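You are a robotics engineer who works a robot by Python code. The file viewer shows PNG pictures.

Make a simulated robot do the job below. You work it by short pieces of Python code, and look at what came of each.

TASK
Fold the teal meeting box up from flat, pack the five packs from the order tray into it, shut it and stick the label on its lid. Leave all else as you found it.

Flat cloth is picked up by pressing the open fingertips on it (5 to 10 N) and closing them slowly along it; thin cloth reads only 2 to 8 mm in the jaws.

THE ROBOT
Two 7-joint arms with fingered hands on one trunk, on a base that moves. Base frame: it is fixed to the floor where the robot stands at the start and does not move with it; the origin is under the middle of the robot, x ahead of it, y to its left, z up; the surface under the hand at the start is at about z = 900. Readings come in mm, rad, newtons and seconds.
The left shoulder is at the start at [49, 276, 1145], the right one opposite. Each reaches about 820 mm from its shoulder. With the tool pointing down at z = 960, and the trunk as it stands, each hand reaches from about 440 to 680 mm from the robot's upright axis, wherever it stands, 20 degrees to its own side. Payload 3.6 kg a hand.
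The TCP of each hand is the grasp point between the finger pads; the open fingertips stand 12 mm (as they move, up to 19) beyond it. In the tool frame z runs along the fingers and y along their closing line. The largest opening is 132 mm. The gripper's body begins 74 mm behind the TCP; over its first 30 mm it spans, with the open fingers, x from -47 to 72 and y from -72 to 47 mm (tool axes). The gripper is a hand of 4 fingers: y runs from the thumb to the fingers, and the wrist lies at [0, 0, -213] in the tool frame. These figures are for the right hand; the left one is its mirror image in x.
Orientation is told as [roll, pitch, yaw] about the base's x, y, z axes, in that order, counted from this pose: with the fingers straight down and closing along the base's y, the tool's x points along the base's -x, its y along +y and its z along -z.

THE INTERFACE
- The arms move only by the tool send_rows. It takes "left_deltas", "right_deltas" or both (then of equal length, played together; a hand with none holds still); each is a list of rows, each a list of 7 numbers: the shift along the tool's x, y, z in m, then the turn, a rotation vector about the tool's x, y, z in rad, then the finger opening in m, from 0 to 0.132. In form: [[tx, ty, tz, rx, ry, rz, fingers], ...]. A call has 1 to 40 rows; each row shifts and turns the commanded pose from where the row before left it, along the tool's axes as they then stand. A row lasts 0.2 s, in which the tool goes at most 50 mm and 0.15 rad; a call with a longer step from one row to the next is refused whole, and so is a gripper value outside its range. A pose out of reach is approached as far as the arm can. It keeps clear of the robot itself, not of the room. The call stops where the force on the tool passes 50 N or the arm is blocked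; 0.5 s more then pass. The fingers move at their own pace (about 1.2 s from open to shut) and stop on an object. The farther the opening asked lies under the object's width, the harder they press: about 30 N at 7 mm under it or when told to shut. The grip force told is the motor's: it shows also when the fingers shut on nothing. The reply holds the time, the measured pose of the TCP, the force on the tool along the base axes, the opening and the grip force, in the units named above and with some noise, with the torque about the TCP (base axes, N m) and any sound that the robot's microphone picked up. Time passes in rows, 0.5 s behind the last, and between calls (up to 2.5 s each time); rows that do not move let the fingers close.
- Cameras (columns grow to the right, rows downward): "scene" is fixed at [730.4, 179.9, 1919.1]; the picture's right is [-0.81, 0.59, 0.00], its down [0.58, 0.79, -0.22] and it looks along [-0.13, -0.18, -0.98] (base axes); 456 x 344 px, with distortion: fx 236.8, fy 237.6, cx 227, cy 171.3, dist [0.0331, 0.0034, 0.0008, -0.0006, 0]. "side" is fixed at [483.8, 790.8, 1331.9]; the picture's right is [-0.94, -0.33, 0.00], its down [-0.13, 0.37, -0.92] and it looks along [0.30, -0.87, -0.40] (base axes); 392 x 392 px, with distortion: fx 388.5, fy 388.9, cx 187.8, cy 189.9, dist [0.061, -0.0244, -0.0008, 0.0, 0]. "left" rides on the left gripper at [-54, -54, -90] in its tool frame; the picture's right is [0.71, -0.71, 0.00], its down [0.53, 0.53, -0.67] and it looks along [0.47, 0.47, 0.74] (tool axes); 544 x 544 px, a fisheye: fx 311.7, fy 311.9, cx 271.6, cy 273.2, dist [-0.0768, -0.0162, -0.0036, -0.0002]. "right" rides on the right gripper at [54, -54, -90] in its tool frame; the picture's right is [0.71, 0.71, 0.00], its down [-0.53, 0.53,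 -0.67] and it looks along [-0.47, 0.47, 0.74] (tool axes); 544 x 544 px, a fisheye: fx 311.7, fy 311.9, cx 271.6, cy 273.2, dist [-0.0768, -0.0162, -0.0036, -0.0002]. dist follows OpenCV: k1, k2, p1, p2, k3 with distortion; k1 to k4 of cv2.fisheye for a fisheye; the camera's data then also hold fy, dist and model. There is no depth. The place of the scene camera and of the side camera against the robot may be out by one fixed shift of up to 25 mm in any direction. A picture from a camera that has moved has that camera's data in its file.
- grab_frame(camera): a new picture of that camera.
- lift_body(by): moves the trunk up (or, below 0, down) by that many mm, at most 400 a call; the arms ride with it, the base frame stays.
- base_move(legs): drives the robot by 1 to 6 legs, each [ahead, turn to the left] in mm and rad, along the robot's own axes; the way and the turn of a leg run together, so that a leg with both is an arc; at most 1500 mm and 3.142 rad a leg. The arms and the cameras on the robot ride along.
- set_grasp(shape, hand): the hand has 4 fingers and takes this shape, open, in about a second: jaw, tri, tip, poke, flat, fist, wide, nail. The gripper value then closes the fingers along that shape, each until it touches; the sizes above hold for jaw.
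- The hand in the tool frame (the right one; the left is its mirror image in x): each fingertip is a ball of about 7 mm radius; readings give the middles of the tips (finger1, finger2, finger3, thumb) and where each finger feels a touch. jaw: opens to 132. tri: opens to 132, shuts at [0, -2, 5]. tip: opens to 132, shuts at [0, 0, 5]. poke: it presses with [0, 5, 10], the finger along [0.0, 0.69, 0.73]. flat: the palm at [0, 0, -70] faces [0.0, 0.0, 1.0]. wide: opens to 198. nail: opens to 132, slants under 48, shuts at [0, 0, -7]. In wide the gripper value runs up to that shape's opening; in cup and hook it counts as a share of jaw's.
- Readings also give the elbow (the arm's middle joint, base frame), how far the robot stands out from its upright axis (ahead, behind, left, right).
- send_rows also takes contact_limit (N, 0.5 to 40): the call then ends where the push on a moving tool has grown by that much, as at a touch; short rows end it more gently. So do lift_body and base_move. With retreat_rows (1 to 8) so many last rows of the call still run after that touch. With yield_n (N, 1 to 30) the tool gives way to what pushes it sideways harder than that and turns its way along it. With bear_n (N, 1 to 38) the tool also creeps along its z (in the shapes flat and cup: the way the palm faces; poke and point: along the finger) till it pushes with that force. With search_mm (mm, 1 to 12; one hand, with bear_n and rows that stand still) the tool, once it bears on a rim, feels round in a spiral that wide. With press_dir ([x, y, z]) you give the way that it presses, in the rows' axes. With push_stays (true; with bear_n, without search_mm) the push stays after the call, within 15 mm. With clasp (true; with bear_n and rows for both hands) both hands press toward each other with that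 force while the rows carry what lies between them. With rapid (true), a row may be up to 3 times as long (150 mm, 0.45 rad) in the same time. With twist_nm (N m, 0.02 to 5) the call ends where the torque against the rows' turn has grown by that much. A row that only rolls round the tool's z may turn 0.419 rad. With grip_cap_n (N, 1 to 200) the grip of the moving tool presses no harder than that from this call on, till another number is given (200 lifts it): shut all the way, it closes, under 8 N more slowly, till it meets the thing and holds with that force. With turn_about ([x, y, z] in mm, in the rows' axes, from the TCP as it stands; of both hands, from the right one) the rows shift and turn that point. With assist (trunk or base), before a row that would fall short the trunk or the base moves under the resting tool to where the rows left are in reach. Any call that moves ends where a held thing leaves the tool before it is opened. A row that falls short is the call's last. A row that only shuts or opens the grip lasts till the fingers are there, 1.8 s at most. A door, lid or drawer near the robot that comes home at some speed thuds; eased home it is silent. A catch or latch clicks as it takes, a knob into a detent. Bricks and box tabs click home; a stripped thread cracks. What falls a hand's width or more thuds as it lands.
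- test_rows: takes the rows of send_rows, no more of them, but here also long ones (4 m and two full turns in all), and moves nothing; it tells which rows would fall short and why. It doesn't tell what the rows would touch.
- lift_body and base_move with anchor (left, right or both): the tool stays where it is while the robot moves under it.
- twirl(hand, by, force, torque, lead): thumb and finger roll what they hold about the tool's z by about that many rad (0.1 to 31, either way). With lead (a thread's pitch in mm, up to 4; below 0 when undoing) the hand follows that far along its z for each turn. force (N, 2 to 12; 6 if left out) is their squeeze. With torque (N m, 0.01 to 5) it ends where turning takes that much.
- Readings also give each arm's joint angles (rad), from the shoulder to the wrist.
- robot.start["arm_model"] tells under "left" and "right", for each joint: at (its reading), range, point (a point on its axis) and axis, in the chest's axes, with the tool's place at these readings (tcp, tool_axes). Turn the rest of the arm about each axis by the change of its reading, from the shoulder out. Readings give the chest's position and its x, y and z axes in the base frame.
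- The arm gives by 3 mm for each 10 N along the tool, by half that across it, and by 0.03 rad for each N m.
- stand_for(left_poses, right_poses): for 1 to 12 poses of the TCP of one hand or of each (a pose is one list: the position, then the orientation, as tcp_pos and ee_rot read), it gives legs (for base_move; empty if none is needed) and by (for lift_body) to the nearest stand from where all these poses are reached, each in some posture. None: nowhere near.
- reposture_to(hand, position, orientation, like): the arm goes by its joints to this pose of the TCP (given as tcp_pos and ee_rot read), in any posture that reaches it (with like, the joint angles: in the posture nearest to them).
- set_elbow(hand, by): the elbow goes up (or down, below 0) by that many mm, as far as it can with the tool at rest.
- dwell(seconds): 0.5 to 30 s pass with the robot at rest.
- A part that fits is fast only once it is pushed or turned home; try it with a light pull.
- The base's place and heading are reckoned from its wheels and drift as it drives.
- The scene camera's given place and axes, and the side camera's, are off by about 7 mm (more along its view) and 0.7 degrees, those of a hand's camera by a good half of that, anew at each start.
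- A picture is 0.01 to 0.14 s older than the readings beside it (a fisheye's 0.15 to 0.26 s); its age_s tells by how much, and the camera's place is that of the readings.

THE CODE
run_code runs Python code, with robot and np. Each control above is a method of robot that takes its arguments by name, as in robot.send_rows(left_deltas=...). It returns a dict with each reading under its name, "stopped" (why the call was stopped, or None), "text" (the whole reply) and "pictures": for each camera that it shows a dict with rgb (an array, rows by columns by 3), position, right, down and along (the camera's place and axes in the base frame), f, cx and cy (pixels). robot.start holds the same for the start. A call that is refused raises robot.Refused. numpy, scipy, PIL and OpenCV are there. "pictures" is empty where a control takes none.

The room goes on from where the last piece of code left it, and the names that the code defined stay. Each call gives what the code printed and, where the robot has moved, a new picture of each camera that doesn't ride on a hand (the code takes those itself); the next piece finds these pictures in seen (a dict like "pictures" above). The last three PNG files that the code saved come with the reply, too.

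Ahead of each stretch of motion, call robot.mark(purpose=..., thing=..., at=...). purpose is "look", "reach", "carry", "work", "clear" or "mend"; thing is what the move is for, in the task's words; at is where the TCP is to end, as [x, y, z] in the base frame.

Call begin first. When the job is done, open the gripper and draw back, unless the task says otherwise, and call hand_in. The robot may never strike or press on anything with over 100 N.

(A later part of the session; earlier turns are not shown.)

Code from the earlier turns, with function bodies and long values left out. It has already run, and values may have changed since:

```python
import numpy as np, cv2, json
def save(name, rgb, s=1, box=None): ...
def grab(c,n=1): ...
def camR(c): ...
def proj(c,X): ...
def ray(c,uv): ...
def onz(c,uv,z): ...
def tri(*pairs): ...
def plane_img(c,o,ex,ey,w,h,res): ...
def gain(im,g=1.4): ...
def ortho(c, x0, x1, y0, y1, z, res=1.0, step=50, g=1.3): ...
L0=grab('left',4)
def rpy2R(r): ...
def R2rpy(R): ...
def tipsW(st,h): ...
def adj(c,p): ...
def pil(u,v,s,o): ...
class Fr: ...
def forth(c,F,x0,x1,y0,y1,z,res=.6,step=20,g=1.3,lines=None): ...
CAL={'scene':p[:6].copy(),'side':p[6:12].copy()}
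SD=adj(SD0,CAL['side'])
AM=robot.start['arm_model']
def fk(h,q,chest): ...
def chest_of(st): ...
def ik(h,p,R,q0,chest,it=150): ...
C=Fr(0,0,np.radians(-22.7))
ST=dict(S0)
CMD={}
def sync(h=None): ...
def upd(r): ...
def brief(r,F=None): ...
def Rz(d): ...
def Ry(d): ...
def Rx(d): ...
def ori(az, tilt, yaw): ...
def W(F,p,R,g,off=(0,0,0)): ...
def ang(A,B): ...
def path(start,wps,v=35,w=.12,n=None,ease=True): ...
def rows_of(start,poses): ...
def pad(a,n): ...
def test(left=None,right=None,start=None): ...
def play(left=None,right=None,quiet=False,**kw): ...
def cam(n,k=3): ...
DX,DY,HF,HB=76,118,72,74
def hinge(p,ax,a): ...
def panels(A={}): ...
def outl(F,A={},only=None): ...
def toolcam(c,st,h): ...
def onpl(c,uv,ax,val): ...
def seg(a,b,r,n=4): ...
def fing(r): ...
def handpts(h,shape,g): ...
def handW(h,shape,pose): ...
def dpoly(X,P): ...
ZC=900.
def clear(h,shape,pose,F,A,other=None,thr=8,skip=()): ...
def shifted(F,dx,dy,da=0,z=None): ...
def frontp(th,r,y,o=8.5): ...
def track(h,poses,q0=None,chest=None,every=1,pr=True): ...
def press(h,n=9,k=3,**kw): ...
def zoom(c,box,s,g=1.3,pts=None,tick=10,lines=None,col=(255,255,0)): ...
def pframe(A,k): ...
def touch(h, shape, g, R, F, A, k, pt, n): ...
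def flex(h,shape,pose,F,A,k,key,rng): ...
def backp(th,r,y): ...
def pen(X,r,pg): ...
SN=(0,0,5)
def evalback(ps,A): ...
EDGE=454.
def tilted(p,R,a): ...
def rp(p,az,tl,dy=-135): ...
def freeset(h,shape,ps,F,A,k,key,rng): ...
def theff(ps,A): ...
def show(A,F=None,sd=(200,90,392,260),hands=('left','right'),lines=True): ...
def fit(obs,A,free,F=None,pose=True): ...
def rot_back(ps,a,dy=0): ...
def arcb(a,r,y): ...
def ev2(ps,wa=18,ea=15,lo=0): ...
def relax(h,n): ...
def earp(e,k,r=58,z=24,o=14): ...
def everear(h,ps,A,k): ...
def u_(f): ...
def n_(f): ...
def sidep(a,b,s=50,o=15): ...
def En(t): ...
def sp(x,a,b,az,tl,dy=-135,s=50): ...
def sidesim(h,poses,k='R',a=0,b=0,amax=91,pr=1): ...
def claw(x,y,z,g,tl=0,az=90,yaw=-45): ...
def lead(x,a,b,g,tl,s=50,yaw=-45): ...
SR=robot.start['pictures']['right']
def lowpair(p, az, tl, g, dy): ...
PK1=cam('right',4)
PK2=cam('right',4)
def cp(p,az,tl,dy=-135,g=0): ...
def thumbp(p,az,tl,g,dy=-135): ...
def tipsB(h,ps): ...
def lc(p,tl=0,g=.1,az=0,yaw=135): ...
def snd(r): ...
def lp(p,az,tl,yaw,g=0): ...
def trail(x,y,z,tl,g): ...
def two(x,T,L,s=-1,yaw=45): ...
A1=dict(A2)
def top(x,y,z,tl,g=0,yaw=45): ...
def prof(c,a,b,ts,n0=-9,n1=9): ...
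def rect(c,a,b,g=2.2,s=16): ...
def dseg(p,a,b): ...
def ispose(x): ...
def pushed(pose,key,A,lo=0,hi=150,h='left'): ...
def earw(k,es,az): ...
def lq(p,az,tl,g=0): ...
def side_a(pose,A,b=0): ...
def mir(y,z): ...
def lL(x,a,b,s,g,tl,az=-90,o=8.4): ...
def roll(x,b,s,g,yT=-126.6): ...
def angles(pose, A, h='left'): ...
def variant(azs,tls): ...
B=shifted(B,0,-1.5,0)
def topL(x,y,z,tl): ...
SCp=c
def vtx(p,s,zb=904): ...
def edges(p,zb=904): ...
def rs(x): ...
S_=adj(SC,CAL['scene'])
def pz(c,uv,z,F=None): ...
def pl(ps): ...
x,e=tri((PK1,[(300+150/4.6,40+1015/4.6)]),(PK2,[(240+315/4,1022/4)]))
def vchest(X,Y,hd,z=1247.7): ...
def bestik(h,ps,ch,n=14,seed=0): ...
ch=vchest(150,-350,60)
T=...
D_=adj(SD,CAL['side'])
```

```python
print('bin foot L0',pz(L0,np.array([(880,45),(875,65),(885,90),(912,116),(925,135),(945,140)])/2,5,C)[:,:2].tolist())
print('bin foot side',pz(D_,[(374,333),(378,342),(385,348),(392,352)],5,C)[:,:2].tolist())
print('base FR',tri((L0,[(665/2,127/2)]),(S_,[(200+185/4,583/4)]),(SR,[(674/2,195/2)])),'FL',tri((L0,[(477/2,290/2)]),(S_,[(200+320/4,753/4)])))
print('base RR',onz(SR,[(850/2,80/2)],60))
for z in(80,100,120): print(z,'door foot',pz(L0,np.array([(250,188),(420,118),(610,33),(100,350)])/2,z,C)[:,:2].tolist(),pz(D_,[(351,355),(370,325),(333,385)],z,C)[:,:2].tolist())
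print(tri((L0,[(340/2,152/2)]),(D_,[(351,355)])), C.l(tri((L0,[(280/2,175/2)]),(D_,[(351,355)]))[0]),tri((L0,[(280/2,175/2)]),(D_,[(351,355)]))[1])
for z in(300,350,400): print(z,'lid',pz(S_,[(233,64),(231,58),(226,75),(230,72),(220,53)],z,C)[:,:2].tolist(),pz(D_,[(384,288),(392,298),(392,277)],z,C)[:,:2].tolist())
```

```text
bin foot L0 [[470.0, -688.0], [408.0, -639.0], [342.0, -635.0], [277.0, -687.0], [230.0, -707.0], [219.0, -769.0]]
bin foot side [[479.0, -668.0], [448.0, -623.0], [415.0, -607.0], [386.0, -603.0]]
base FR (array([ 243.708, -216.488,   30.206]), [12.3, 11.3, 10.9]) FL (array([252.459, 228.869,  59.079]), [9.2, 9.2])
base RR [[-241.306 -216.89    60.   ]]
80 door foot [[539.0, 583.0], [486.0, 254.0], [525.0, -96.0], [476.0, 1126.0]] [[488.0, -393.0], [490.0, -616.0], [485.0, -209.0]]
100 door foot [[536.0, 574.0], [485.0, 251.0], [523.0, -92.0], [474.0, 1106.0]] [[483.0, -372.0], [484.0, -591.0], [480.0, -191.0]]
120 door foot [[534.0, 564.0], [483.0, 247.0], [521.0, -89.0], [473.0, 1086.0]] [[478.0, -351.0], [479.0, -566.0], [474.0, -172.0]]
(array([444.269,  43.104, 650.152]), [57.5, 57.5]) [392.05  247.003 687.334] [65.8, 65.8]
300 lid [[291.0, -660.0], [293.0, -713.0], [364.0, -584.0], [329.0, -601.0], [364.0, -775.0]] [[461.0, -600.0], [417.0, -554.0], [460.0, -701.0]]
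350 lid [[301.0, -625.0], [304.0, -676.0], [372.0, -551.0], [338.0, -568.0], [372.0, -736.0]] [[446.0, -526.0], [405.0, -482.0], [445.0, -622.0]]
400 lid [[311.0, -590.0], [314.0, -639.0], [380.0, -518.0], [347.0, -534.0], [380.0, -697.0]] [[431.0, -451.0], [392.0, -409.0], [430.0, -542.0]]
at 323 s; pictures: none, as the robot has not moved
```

```python
def drive(s,legs,n=40):
    X,Y,h=s; out=[]
    for d,a in legs:
        for i in range(n):
            hm=np.radians(h+a/n/2); X+=d/n*np.cos(hm); Y+=d/n*np.sin(hm); h+=a/n; out.append((X,Y,h))
    return np.array(out)
def room(tr):
    c,s=np.cos(np.radians(tr[:,2])),np.sin(np.radians(tr[:,2]))
    door=(484-tr[:,0]-252*abs(c)-222*abs(s)).min(); o=[door]
    for bx,by,r in((380,-725,115),(245,-735,40)):
        u=(bx-tr[:,0])*c+(by-tr[:,1])*s; v=-(bx-tr[:,0])*s+(by-tr[:,1])*c
        o.append((np.hypot(np.maximum(abs(u)-252,0),np.maximum(abs(v)-222,0))-r).min())
    return np.array(o)
def stand():
    x,y,h=ST['robot x, y, heading']; p=C.l([x,y,0]); return (p[0],p[1],np.degrees(h-C.a))
s0=stand(); print(s0)
def shoulder(e): 
    c,s=np.cos(np.radians(e[2])),np.sin(np.radians(e[2])); return np.array([e[0]+21*c+282*s,e[1]+21*s-282*c])
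res=[]
for t0 in range(96,160,3):
  for d1 in(0,100,200):
    for d in range(150,480,15):
        for h1 in range(55,92,3):
            tr=drive(s0,[(0,t0),(-d1,0),(-d,h1-t0)],14); m=room(tr)
            if m[0]>24 and m[1:].min()>35:
                sh=shoulder(tr[-1]); res.append((round(max(np.linalg.norm(sh-p) for p in([1006,-575],[987,-632]))),t0,d1,d,h1,tr[-1].round().tolist(),m.round().tolist(),sh.round().tolist()))
res.sort(); 
for r in res[:8]: print(r)
print([r for r in res if r[2]==0][:3])
```

```text
(np.float64(70.49880084099905), np.float64(28.406321127191966), np.float64(0.06816709233248164))
(609, 141, 0, 375, 67, [155.0, -311.0, 67.0], [25.0, 37.0, 67.0], [423.0, -401.0])
(611, 141, 0, 360, 70, [161.0, -297.0, 70.0], [25.0, 35.0, 92.0], [433.0, -373.0])
(612, 129, 0, 375, 91, [197.0, -317.0, 91.0], [26.0, 44.0, 126.0], [478.0, -291.0])
(612, 141, 0, 390, 64, [149.0, -324.0, 64.0], [25.0, 35.0, 47.0], [412.0, -429.0])
(613, 114, 200, 150, 70, [157.0, -300.0, 70.0], [26.0, 35.0, 87.0], [430.0, -377.0])
(614, 114, 200, 165, 64, [149.0, -314.0, 64.0], [25.0, 39.0, 57.0], [412.0, -418.0])
(615, 114, 200, 150, 67, [154.0, -300.0, 67.0], [26.0, 42.0, 77.0], [421.0, -391.0])
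(615, 123, 100, 255, 85, [186.0, -298.0, 85.0], [24.0, 42.0, 138.0], [469.0, -302.0])
[(609, 141, 0, 375, 67, [155.0, -311.0, 67.0], [25.0, 37.0, 67.0], [423.0, -401.0]), (611, 141, 0, 360, 70, [161.0, -297.0, 70.0], [25.0, 35.0, 92.0], [433.0, -373.0]), (612, 129, 0, 375, 91, [197.0, -317.0, 91.0], [26.0, 44.0, 126.0], [478.0, -291.0])]
at 323 s; pictures: none, as the robot has not moved
```

```python
Lc=cam('left',2)
save('a.png',zoom(Lc,(0,60,160,380),3.2,g=1.5))
save('b.png',zoom(S_,(350,0,456,95),9,g=1.3))
print('post foot',pz(L0,np.array([(1028,352),(930,385),(1035,362)])/2,0,C).tolist())
print(C.l(Lc['position']))
```

```text
post foot [[-379.0, -969.0, 0.0], [-401.0, -587.0, 0.0], [-416.0, -1003.0, 0.0]]
[ 507.072  179.594 1043.6  ]
at 323 s; pictures: a.png, b.png
```

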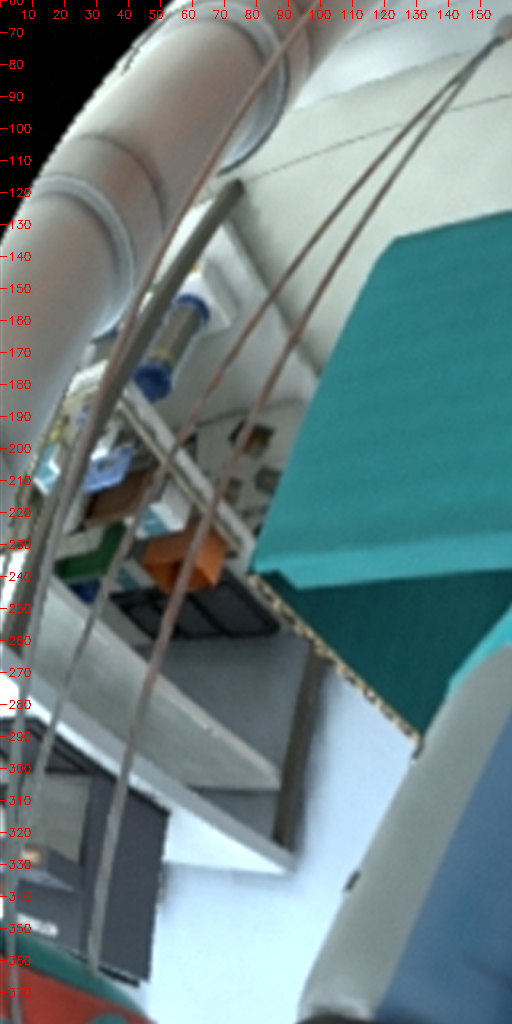

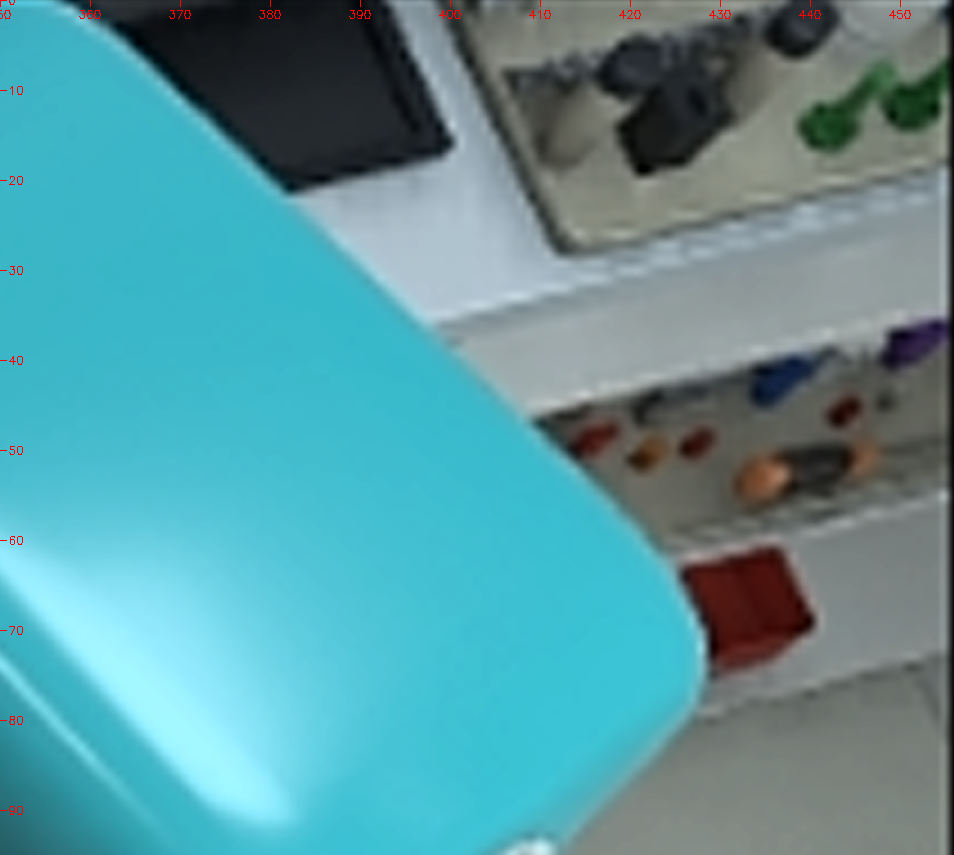

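```python
print('near leg foot',pz(Lc,[(75,117)],0,C))
def onax(c,uv,ax,val):
    v=ray(c,uv)@C.R; o=C.l(c['position']); return (o+v*((val-o[ax])/v[:,ax])[:,None]).round()
print('far corner top',onax(Lc,[(92,331),(90,325)],1,-965).tolist())
for X in(-340,-380,-420): print(X,'top edge',onax(Lc,[(92,331),(50,303),(2,272)],0,X).tolist(),'crate',onax(Lc,[(52,314),(47,367),(2,285),(2,350)],0,X).tolist())
for z in(800,850,900): print(z,pz(S_,[(400,17),(382,21),(398,36),(455,20)],z,C).tolist())
```

```text
near leg foot [[-367. -323.    0.]]
far corner top [[-364.0, -965.0, 744.0], [-383.0, -965.0, 716.0]]
-340 top edge [[-340.0, -933.0, 752.0], [-340.0, -611.0, 746.0], [-340.0, -315.0, 765.0]] crate [[-340.0, -635.0, 780.0], [-340.0, -643.0, 984.0], [-340.0, -331.0, 801.0], [-340.0, -380.0, 997.0]]
-380 top edge [[-380.0, -985.0, 739.0], [-380.0, -648.0, 732.0], [-380.0, -339.0, 752.0]] crate [[-380.0, -673.0, 768.0], [-380.0, -682.0, 981.0], [-380.0, -355.0, 790.0], [-380.0, -407.0, 995.0]]
-420 top edge [[-420.0, -1038.0, 725.0], [-420.0, -685.0, 718.0], [-420.0, -362.0, 738.0]] crate [[-420.0, -712.0, 755.0], [-420.0, -721.0, 978.0], [-420.0, -379.0, 778.0], [-420.0, -433.0, 993.0]]
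800 [[-526.0, -352.0, 800.0], [-430.0, -354.0, 800.0], [-476.0, -248.0, 800.0], [-780.0, -258.0, 800.0]]
850 [[-474.0, -314.0, 850.0], [-382.0, -317.0, 850.0], [-425.0, -215.0, 850.0], [-716.0, -225.0, 850.0]]
900 [[-421.0, -277.0, 900.0], [-334.0, -279.0, 900.0], [-375.0, -182.0, 900.0], [-652.0, -192.0, 900.0]]
at 323 s; pictures: none, as the robot has not moved
```

```python
A1.update(inL=180,wL=0,tuck=0)
B=shifted(B,3,3,0.5)
sv=dict(CMD)
relax('left',27); relax('right',14)
pl_,Rl,_=CMD['left']
Lw=[(pl_+B.R@[0,5,38],Rl,0),lp((-15,170,165),-90,16,135),W(C,(400,290,1110),ori(0,0,150),0,SN)]
Lp=path(CMD['left'],Lw,v=40,w=.12)
Rw=[lp((36,96,16),79,44,-3),lp((26,68,30),79,28,18,.005),lp((12,12,24),79,5,41,.04),lp((10,0,11),0,0,45,.045)]
Rp=[CMD['right']]*4+path(CMD['right'],Rw,v=25,w=.11)
n=max(len(Lp),len(Rp)); Lp=pad(Lp,n); Rp=pad(Rp,n)
for i in range(n): print(i,clear('right','jaw',Rp[i],B,A1,other=('left','jaw',Lp[i])),clear('left','jaw',Lp[i],B,A1))
track('right',Rp,every=3); track('left',Lp,every=4)
test(left=Lp,right=Rp)
CMD.update(sv)
```

```text
0 {'floor': (-7, 'tip0'), 'ebL': (5, 'tip1'), 'outL': (7, 'tip1'), 'inL': (0, 'tip1'), 'counter': (-8, 'tip3'), 'hand': (22, 'f1', 'tip2')} {'outL': (5, 'tip0'), 'inL': (5, 'tip0')}
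1 {'floor': (-7, 'tip0'), 'ebL': (5, 'tip1'), 'outL': (7, 'tip1'), 'inL': (0, 'tip1'), 'counter': (-8, 'tip3')} {}
2 {'floor': (-7, 'tip0'), 'ebL': (5, 'tip1'), 'outL': (7, 'tip1'), 'inL': (0, 'tip1'), 'counter': (-8, 'tip3')} {}
3 {'floor': (-7, 'tip0'), 'ebL': (5, 'tip1'), 'outL': (7, 'tip1'), 'inL': (0, 'tip1'), 'counter': (-8, 'tip3')} {}
4 {'floor': (0, 'tip3'), 'ebL': (6, 'tip1'), 'inL': (1, 'tip1'), 'counter': (3, 'tip3')} {}
5 {'inL': (5, 'tip1')} {}
6 {} {}
7 {} {}
8 {} {}
9 {} {}
10 {} {}
11 {} {}
12 {} {}
13 {} {}
14 {} {}
15 {'floor': (7, 'tip0')} {}
16 {'floor': (3, 'tip0'), 'counter': (6, 'tip0')} {}
0 [526.  60. 907.] [ 1.57  0.47 -2.08  1.56 -0.92 -0.03  2.47] marg 0.49 j3 err 0 0.00 sw 468 elb [ 417. -278. 1262.]
3 [526.  60. 907.] [ 1.56  0.47 -2.07  1.56 -0.68 -0.02  2.22] marg 0.50 j3 err 0 0.00 sw 468 elb [ 416. -280. 1260.]
6 [526.  48. 932.] [ 1.73  0.46 -2.15  1.58 -0.58  0.11  2.06] marg 0.42 j3 err 0 0.00 sw 464 elb [ 415. -261. 1308.]
9 [516.  29. 936.] [ 1.91  0.36 -2.3   1.62 -0.56  0.16  1.99] marg 0.27 j3 err 0 0.00 sw 456 elb [ 405. -219. 1355.]
12 [508.   1. 935.] [ 1.99  0.3  -2.35  1.61 -0.66  0.33  1.94] marg 0.21 j3 err 0 0.00 sw 458 elb [ 397. -196. 1372.]
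15 [500. -31. 923.] [ 1.96  0.27 -2.32  1.55 -0.87  0.58  1.94] marg 0.25 j3 err 0 0.00 sw 469 elb [ 399. -189. 1361.]
16 [500. -34. 918.] [ 1.93  0.28 -2.29  1.54 -0.94  0.63  1.96] marg 0.28 j3 err 0 0.00 sw 472 elb [ 402. -193. 1353.]
0 [503.  78. 994.] [ 1.16  0.66 -1.11  1.73 -1.69  1.27  1.96] marg 0.74 j6 err 0 0.00 sw 433 elb [ 385.  421. 1182.]
4 [ 461.  178. 1091.] [ 1.41  1.02 -1.18  2.02 -1.42  1.39  2.1 ] marg 0.49 j4 err 0 0.00 sw 368 elb [ 356.  491. 1291.]
8 [ 400.  290. 1115.] [ 1.55  1.37 -1.3   2.29 -1.32  1.48  2.29] marg 0.22 j4 err 0 0.00 sw 301 elb [ 280.  553. 1348.]
12 [ 400.  290. 1115.] [ 1.6   1.38 -1.37  2.29 -1.31  1.45  2.28] marg 0.22 j4 err 0 0.00 sw 301 elb [ 278.  551. 1356.]
16 [ 400.  290. 1115.] [ 1.63  1.38 -1.41  2.29 -1.31  1.43  2.27] marg 0.22 j4 err 0 0.00 sw 301 elb [ 277.  550. 1361.]
TEST 17 every row is in reach
left fingertips at the last pose, as now bent (base frame): [[479.0, 115.0, 1110.0], [478.0, 109.0, 1109.0], [485.0, 108.0, 1108.0], [486.0, 115.0, 1111.0]]
right fingertips at the last pose, as now bent (base frame): [[444.0, -224.0, 913.0], [447.0, -217.0, 911.0], [454.0, -220.0, 911.0], [450.0, -226.0, 913.0]]
at 323 s; pictures: scene, side
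```

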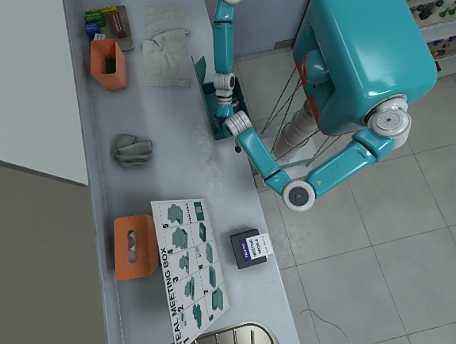

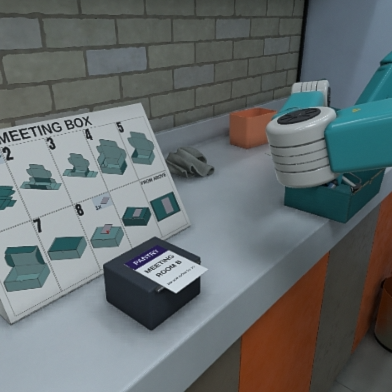

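```python
relax('left',27); relax('right',14)
Lw[-1]=W(C,(455,250,1090),ori(0,0,150),0,SN)
Lp=path(CMD['left'],Lw,v=40,w=.12)
Rp=[CMD['right']]*3+path(CMD['right'],Rw,v=25,w=.11)
robot.mark(purpose='reach',thing='teal meeting box (floor, to slide it back onto the counter)',at=[float(x) for x in Rw[-1][0]])
r=play(left=Lp,right=Rp); snd(r)
print(B.l(tipsW(ST,'right')).round(1))
show(A1)
```

```text
t 327.6 stopped: None
left pos [ 456.6  251.3 1093.6] err [ 1.6  1.3 -1.4] rerr [0.016 0.009 0.004] F [0.5 0.8 0. ] w 0.0 30.1 q [ 1.29  1.06 -1.    2.07 -1.48  1.72  2.33] elb [ 345.  512. 1265.]
right pos [499.7 -31.1 916.6] err [ 0.   3.1 -1.4] rerr [-0.012  0.017  0.002] F [0.1 0.  0.7] w 45.7 0.1 q [ 1.83  0.36 -2.13  1.54 -1.13  0.78  2.06] elb [ 415. -221. 1330.]
  > left joints allow a turn about the tool's z of: [5.236, -0.698]
  > right joints allow a turn about the tool's z of: [1.222, -5.061]
[[-10.  -18.   10.9]
 [-10.2  23.8  10. ]
 [ 29.9  24.6   8.6]
 [ 30.1 -17.   10.2]]
at 328 s; pictures: scene, side, a.png, b.png, c.png
```

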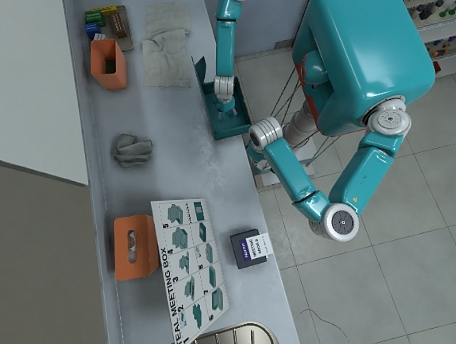

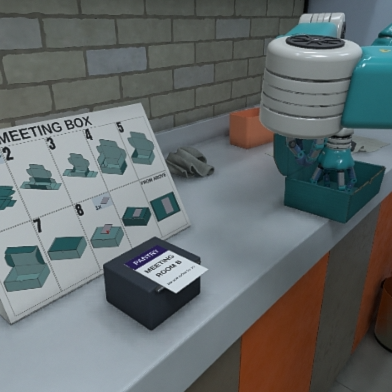

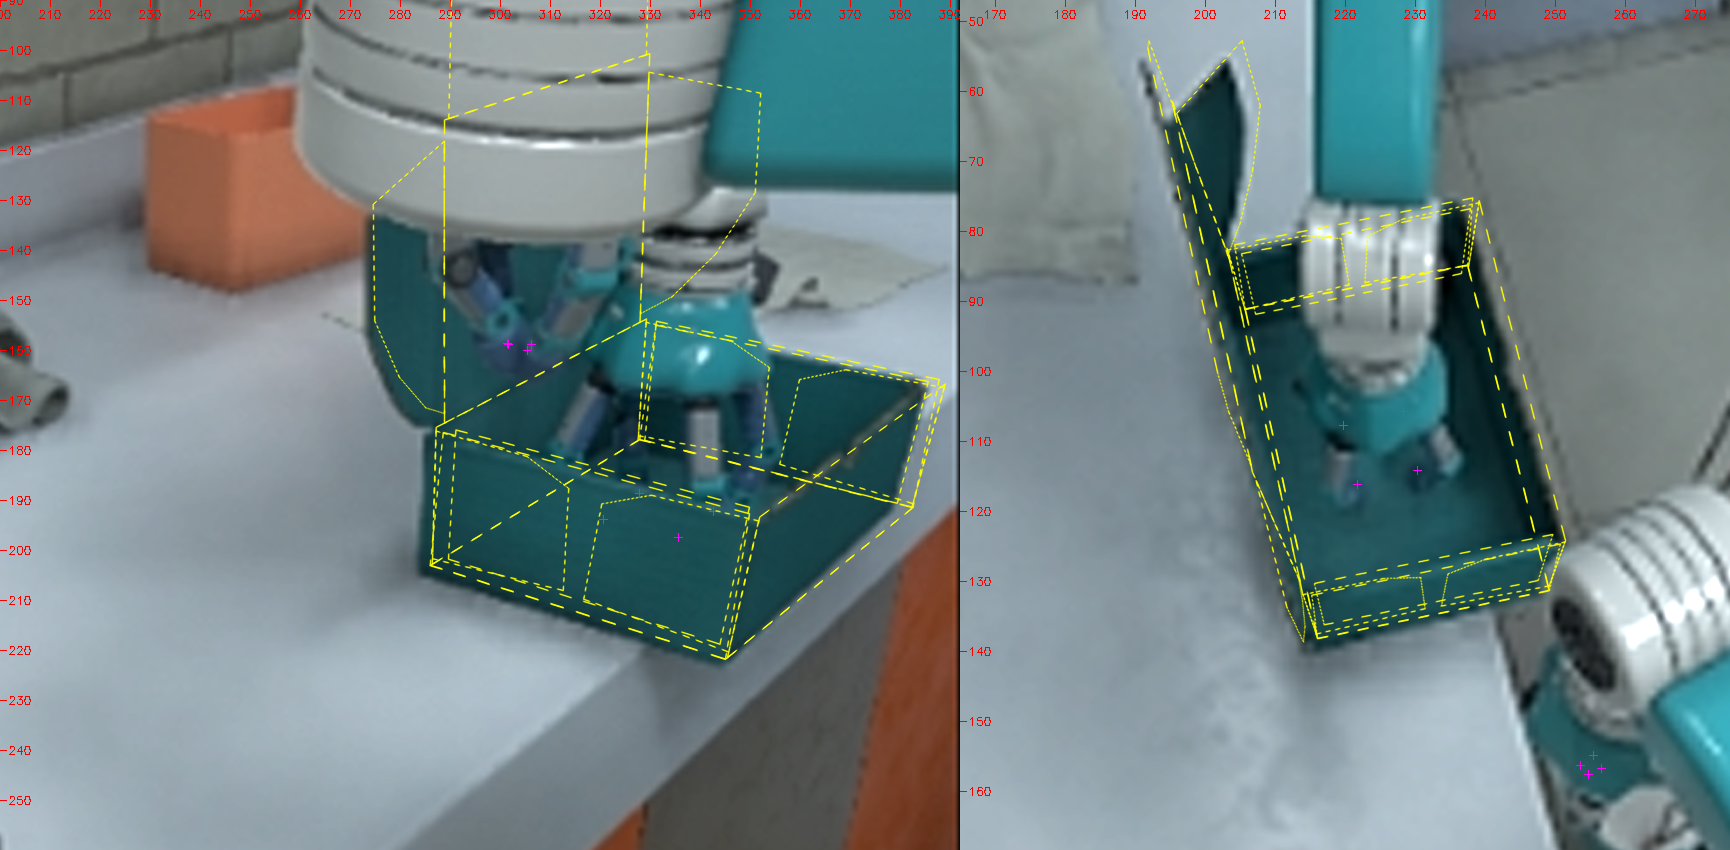

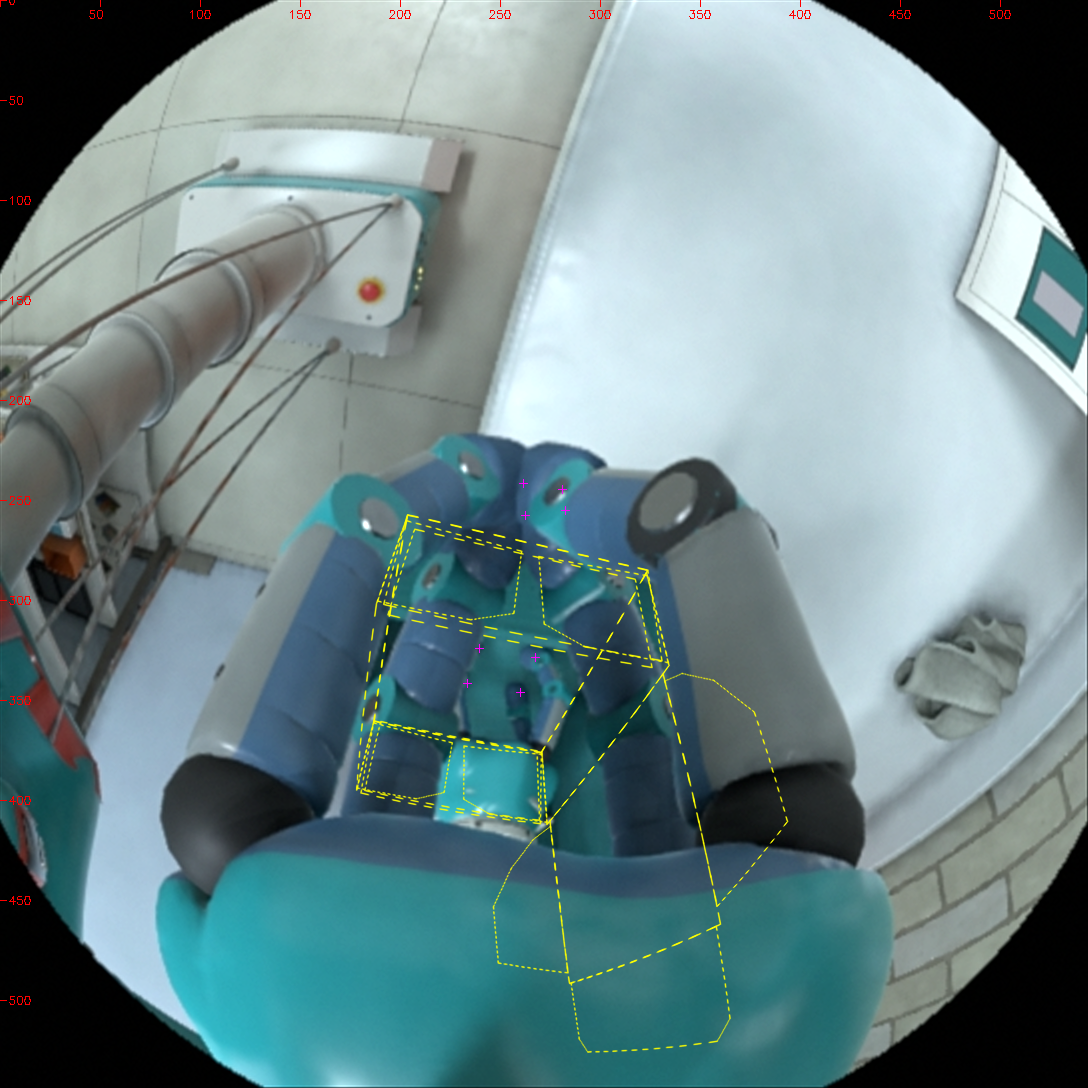

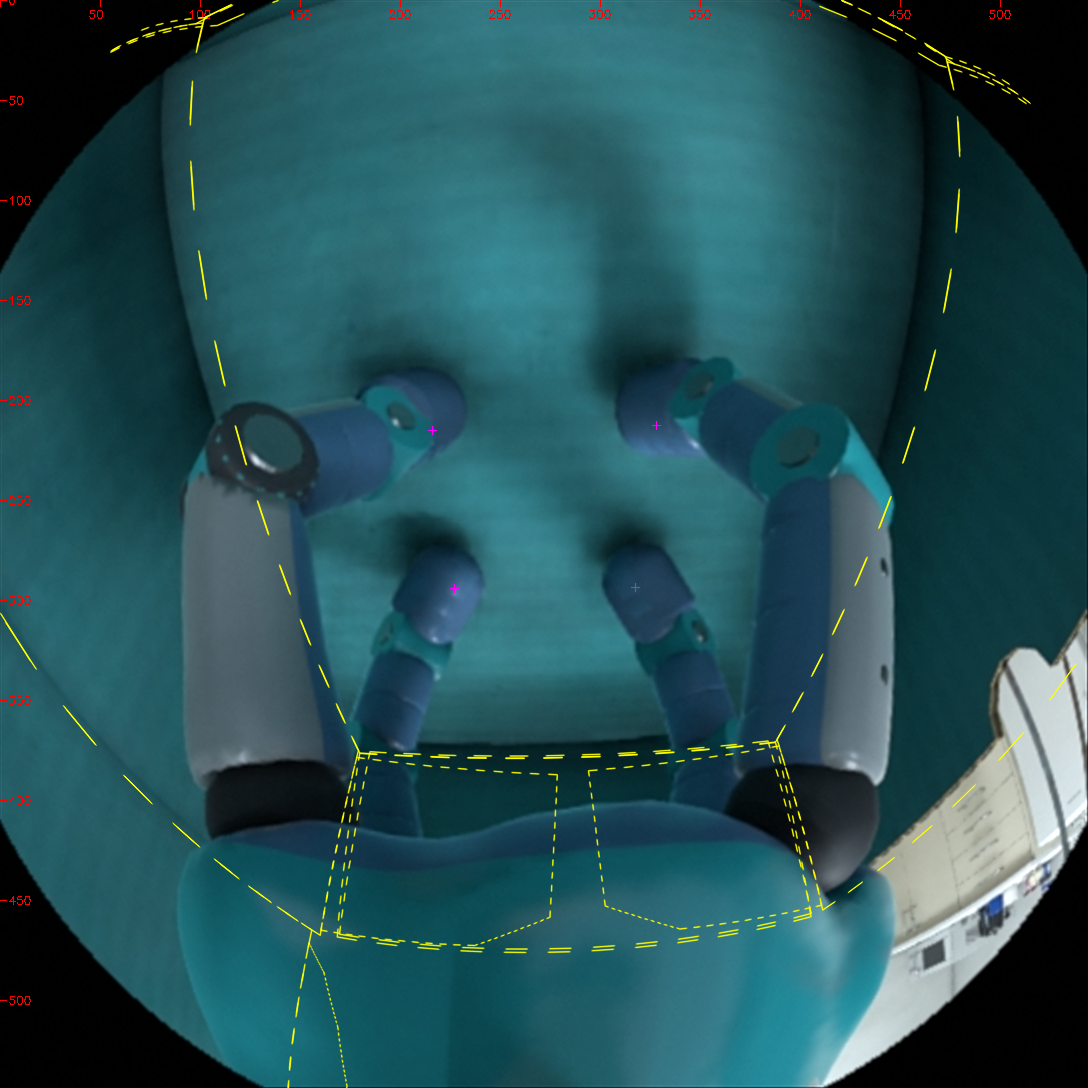

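```python
p0,R0,g0=CMD['right']
tgt=(p0+C.R@[70,0,0],C.R@Rz(1.0)@C.R.T@R0,g0)
Rp=[CMD['right']]*3+path(CMD['right'],[tgt],v=12)
robot.mark(purpose='work',thing='teal meeting box (slide it back onto the counter)',at=[float(x) for x in tgt[0]])
r=play(right=Rp,bear_n=7); snd(r); sync('right')
B=Fr(*(B.o[:2]+(C.R@[70,0,0])[:2]),B.a+np.radians(1),902)
show(A1,hands=('right',))
```

```text
t 330.3 stopped: None
left pos [ 454.9  249.4 1094.5] err [-0.1 -0.6 -0.5] rerr [0.015 0.009 0.004] F [0.2 0.3 0.4] w 0.0 30.3 q [ 1.29  1.06 -1.    2.07 -1.48  1.72  2.33] elb [ 347.  514. 1268.]
right pos [569.2 -30.4 916.3] err [-0.4  3.8 -1.7] rerr [-0.006  0.015  0.   ] F [-3.1 -0.7  7.8] w 44.2 0.0 q [ 1.72  0.31 -2.05  1.19 -1.06  0.95  1.78] elb [ 418. -216. 1292.]
  > right_touch: [-, -, [-27.3, -1.7, 12.7], [-4.1, -31.9, 12.3]]
  > right joints allow a turn about the tool's z of: [1.571, -4.712]
at 330 s; pictures: scene, side, a.png, b.png
```

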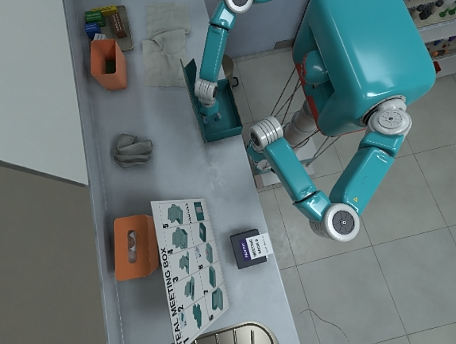

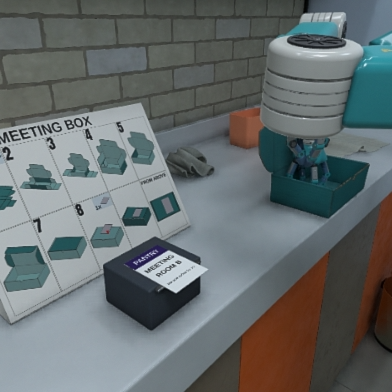

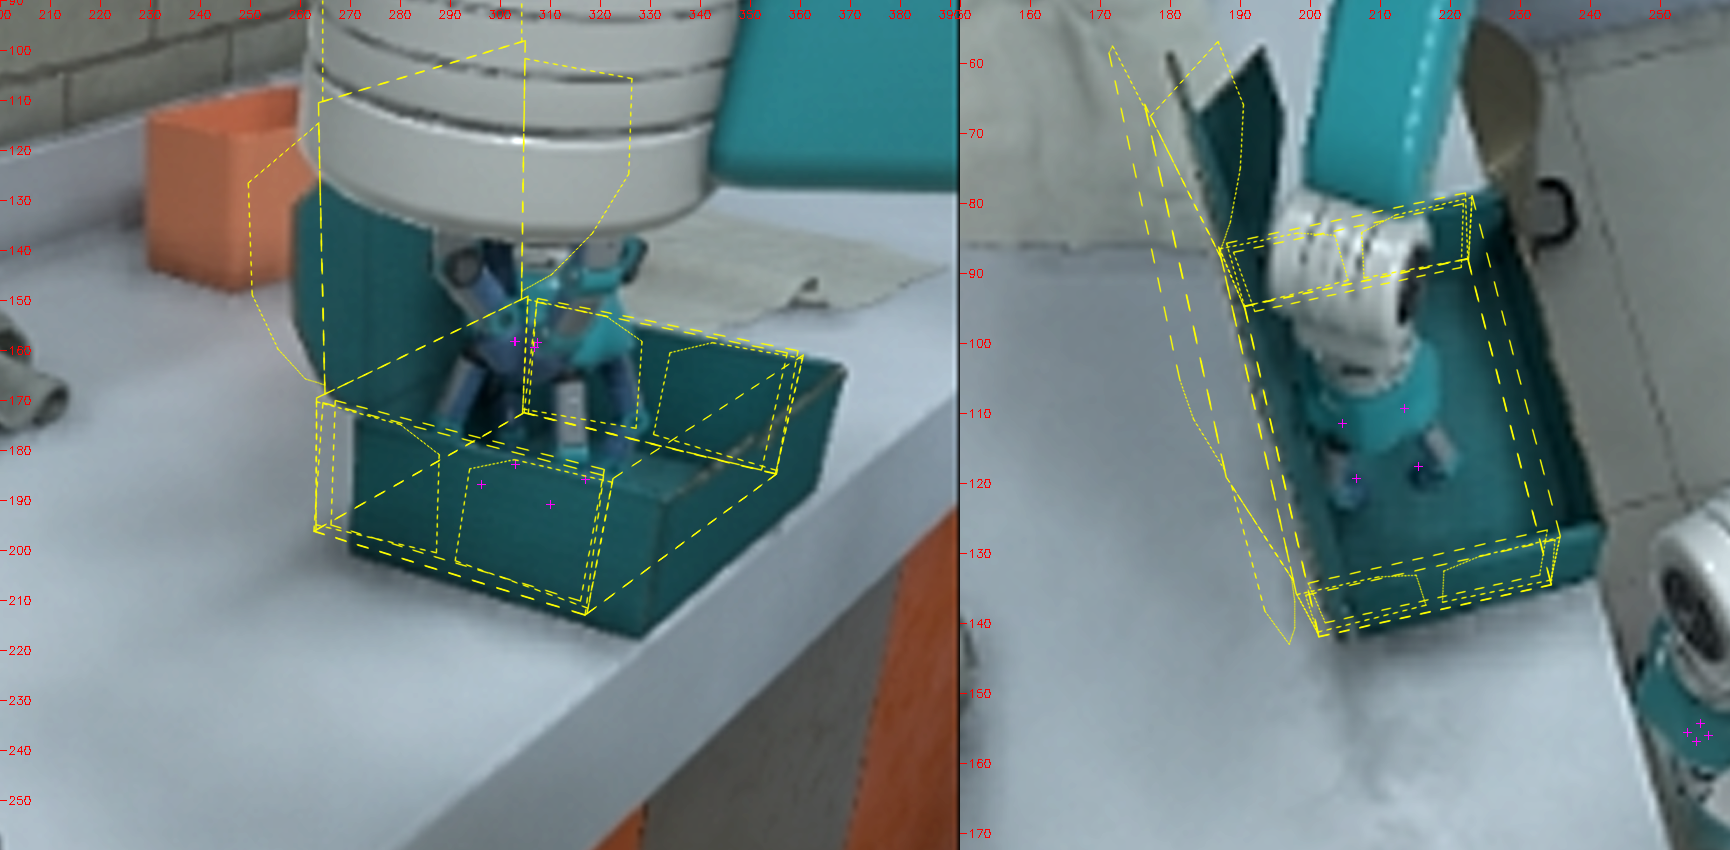

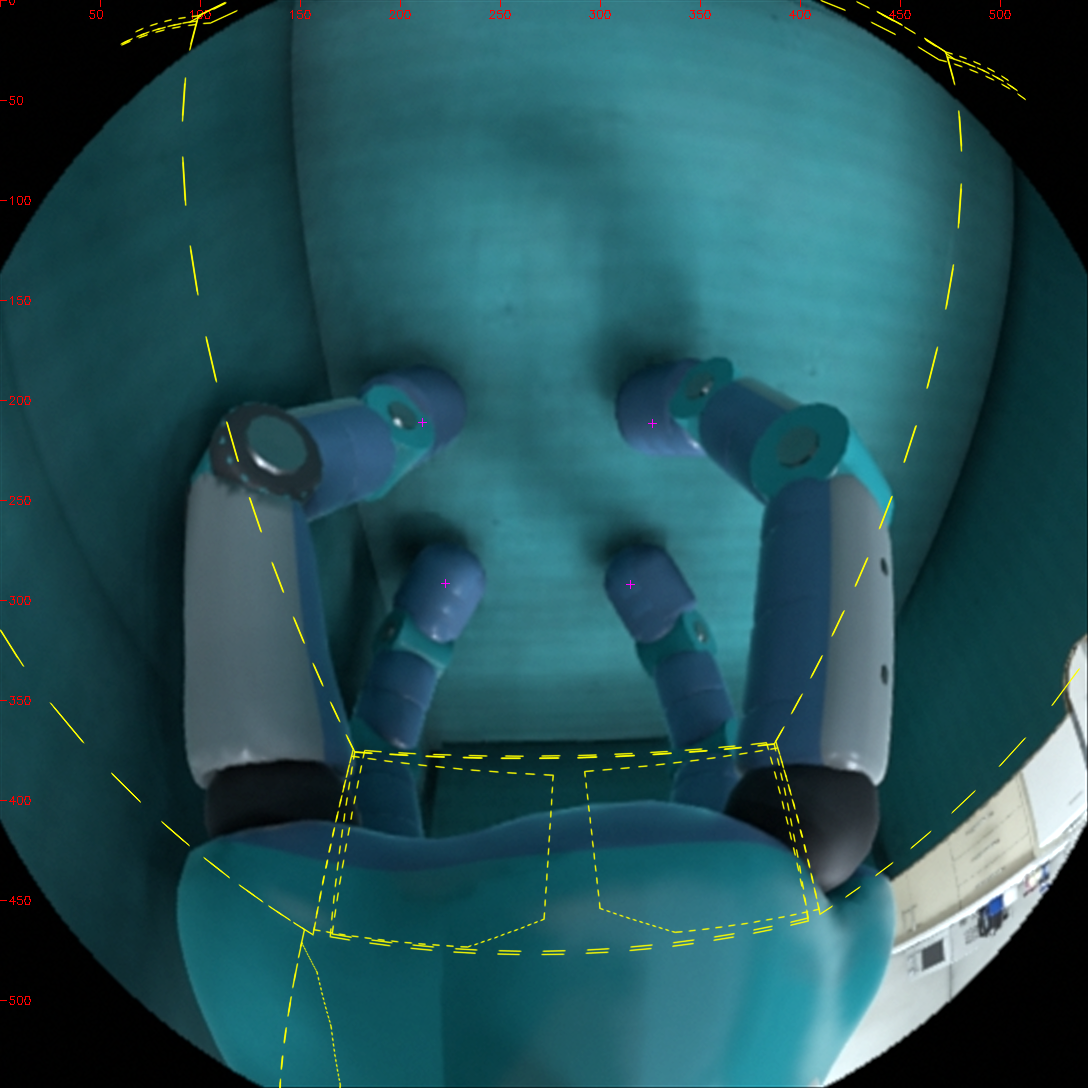

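```python
obs=[('d',643,638,'floor',3),('d',350,552,'floor',2),('d',815,490,'floor',0),('d',846,368,'outR',3),('d',664,500,'outL',3),('s',1604,524,'outL',3),('s',1596,578,'floor',3),('s',1495,192,'outR',3),
 ('r',292,60,'floor',(1,2)),('r',325,350,'floor',(1,2)),('r',1014,200,'floor',(0,3)),('r',950,500,'floor',(0,3)),('s',1168,55,'tuck',2),('s',1262,48,'wR',4),('s',1200,112,'lid',1)]
B2,A2=fit(obs,A1,['lid','wR'])
print(B2.l(tipsW(ST,'right')).round(1)); print(clear('right','jaw',CMD['right'],B2,A2))
```

```text
shift [-26.4   6.3   1.9] {'lid': -0.7, 'wR': 41.6} C [533.4 -27.4 902. ] 1.4
res [[-0.3, -0.6], [1.5, -0.2], [-0.2, -1.8], [-3.4, -3.0], [-0.3, -2.1], [0.4, 4.0], [0.9, 0.6], [2.8, -0.7], [-1.2, 0.0], [-1.1, 0.0], [3.2, 0.0], [3.5, 0.0], [0.6, 0.9], [0.4, -1.0], [-1.4, -1.1]]
[[ 15.1 -24.3  10.4]
 [ 16.6  17.    9.2]
 [ 56.9  14.7   9.2]
 [ 56.1 -25.2   8.8]]
{'floor': (1, 'tip2'), 'back': (-1, 'f2'), 'lid': (1, 'body'), 'tuck': (1, 'wrist'), 'counter': (4, 'tip2')}
at 330 s; pictures: none, as the robot has not moved
```

```python
B,A1=B2,A2
p0,R0,g0=CMD['right']; piv=B.w([56,-5,9]); Rt=C.R@Ry(-7)@C.R.T
tgt=(piv+Rt@(p0-piv)+C.R@[29,0,0],Rt@R0,g0)
Rp=path(CMD['right'],[tgt],v=7)
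robot.mark(purpose='work',thing='teal meeting box (slide it back onto the counter)',at=[float(x) for x in tgt[0]])
r=play(right=Rp,bear_n=7); snd(r); sync('right')
B=shifted(B,25,0,0)
show(A1,hands=('right',))
```

```text
t 332.0 stopped: None
left pos [ 454.8  249.4 1094.5] err [-0.2 -0.6 -0.5] rerr [0.015 0.009 0.004] F [ 0.2 -0.7  0.1] w 0.0 29.6 q [ 1.29  1.06 -1.    2.07 -1.48  1.72  2.33] elb [ 347.  514. 1268.]
right pos [596.2 -29.3 917.6] err [-1.5  1.1  3.8] rerr [-0.002  0.009  0.004] F [-2.5 -1.   8.3] w 44.8 0.0 q [ 1.73  0.29 -2.09  1.16 -1.12  0.88  1.82] elb [ 417. -210. 1292.]
  > right_touch: [[29.0, 3.7, 12.2], [3.6, 28.6, 12.5], -, -]
  > right joints allow a turn about the tool's z of: [1.396, -4.887]
at 332 s; pictures: scene, side, a.png, b.png
```

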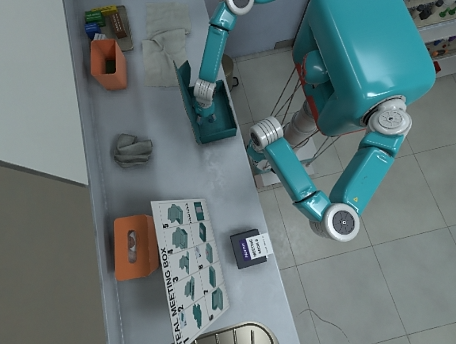

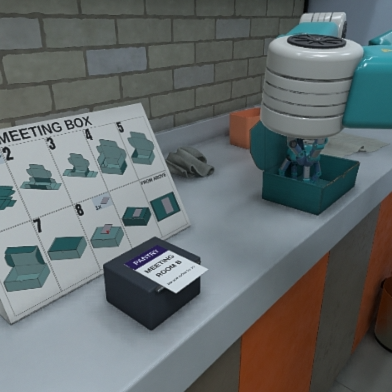

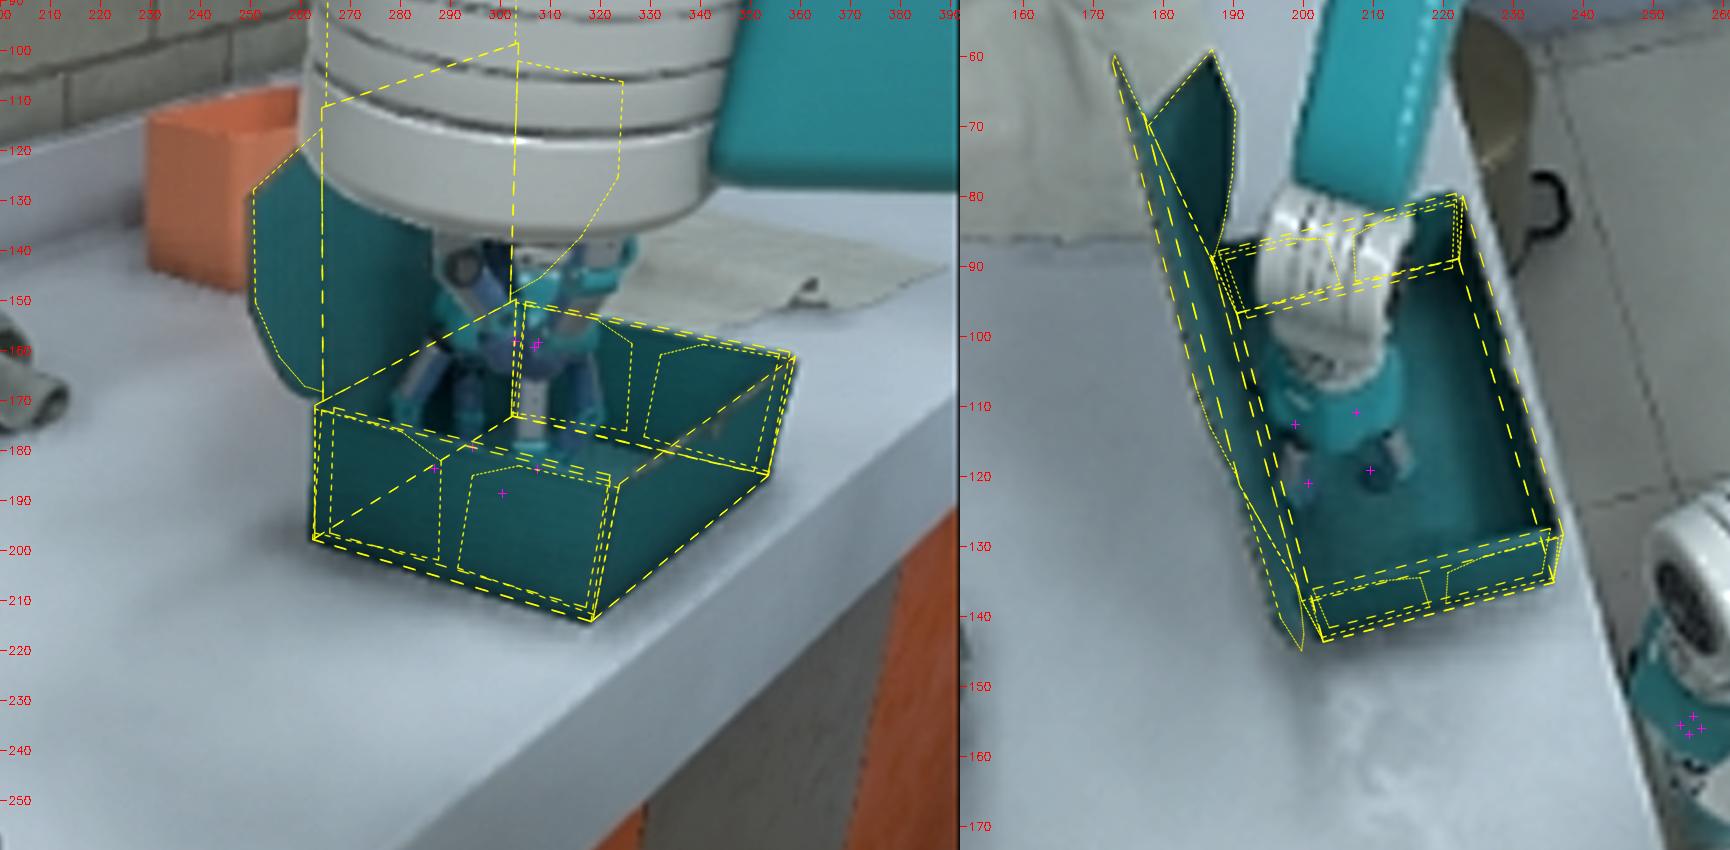

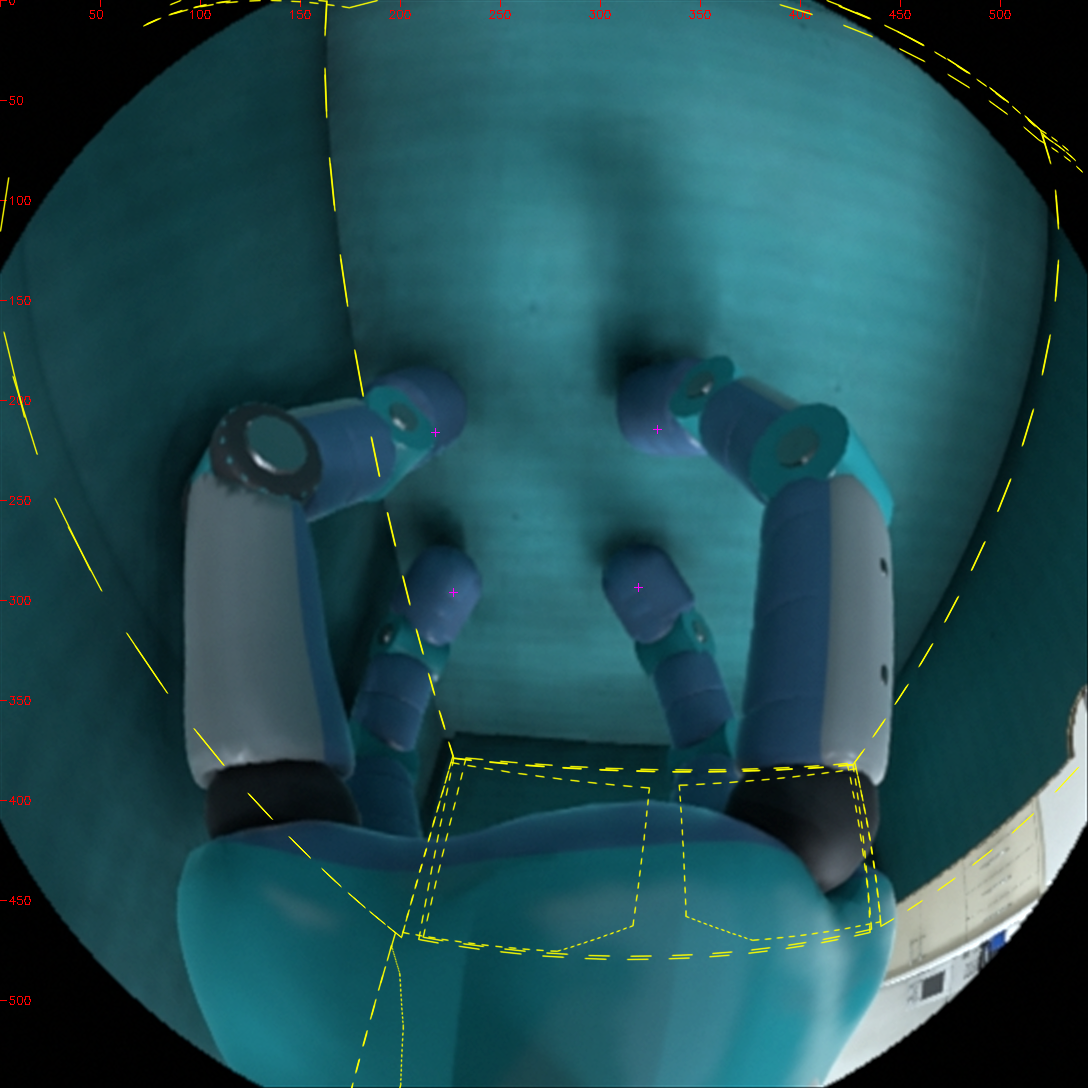

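```python
relax('right',5)
Rw=[lp((20,0,45),0,6,45,.045),lp((-15,-10,125),0,3,46,.05),W(C,(475,-130,1075),ori(0,0,48),.06,SN)]
Rp=path(CMD['right'],Rw,v=38)
print([clear('right','jaw',p,B,A1) for p in Rp])
robot.mark(purpose='clear',thing='teal meeting box',at=[float(x) for x in Rw[-1][0]])
r=play(right=Rp); snd(r)
print(ST['stands out'])
show(A1,hands=('right',))
```

```text
[{}, {}, {}, {}, {}, {}, {}, {}, {}]
t 334.3 stopped: None
left pos [ 456.4  249.9 1094.1] err [ 1.4 -0.1 -0.9] rerr [0.016 0.009 0.004] F [0.2 1.  0. ] w 0.0 29.2 q [ 1.29  1.06 -1.    2.07 -1.48  1.72  2.33] elb [ 347.  514. 1268.]
right pos [ 475.7 -131.1 1078.4] err [ 0.7 -1.1 -1.6] rerr [-0.001 -0.011 -0.001] F [-0.5 -0.   0.6] w 58.7 0.1 q [ 2.12  0.87 -2.07  1.96 -1.09  0.96  1.9 ] elb [ 351. -345. 1443.]
  > right joints allow a turn about the tool's z of: [1.571, -5.061]
[463.0, 257.0, 549.0, 445.0]
at 334 s; pictures: scene, side, a.png, b.png
```

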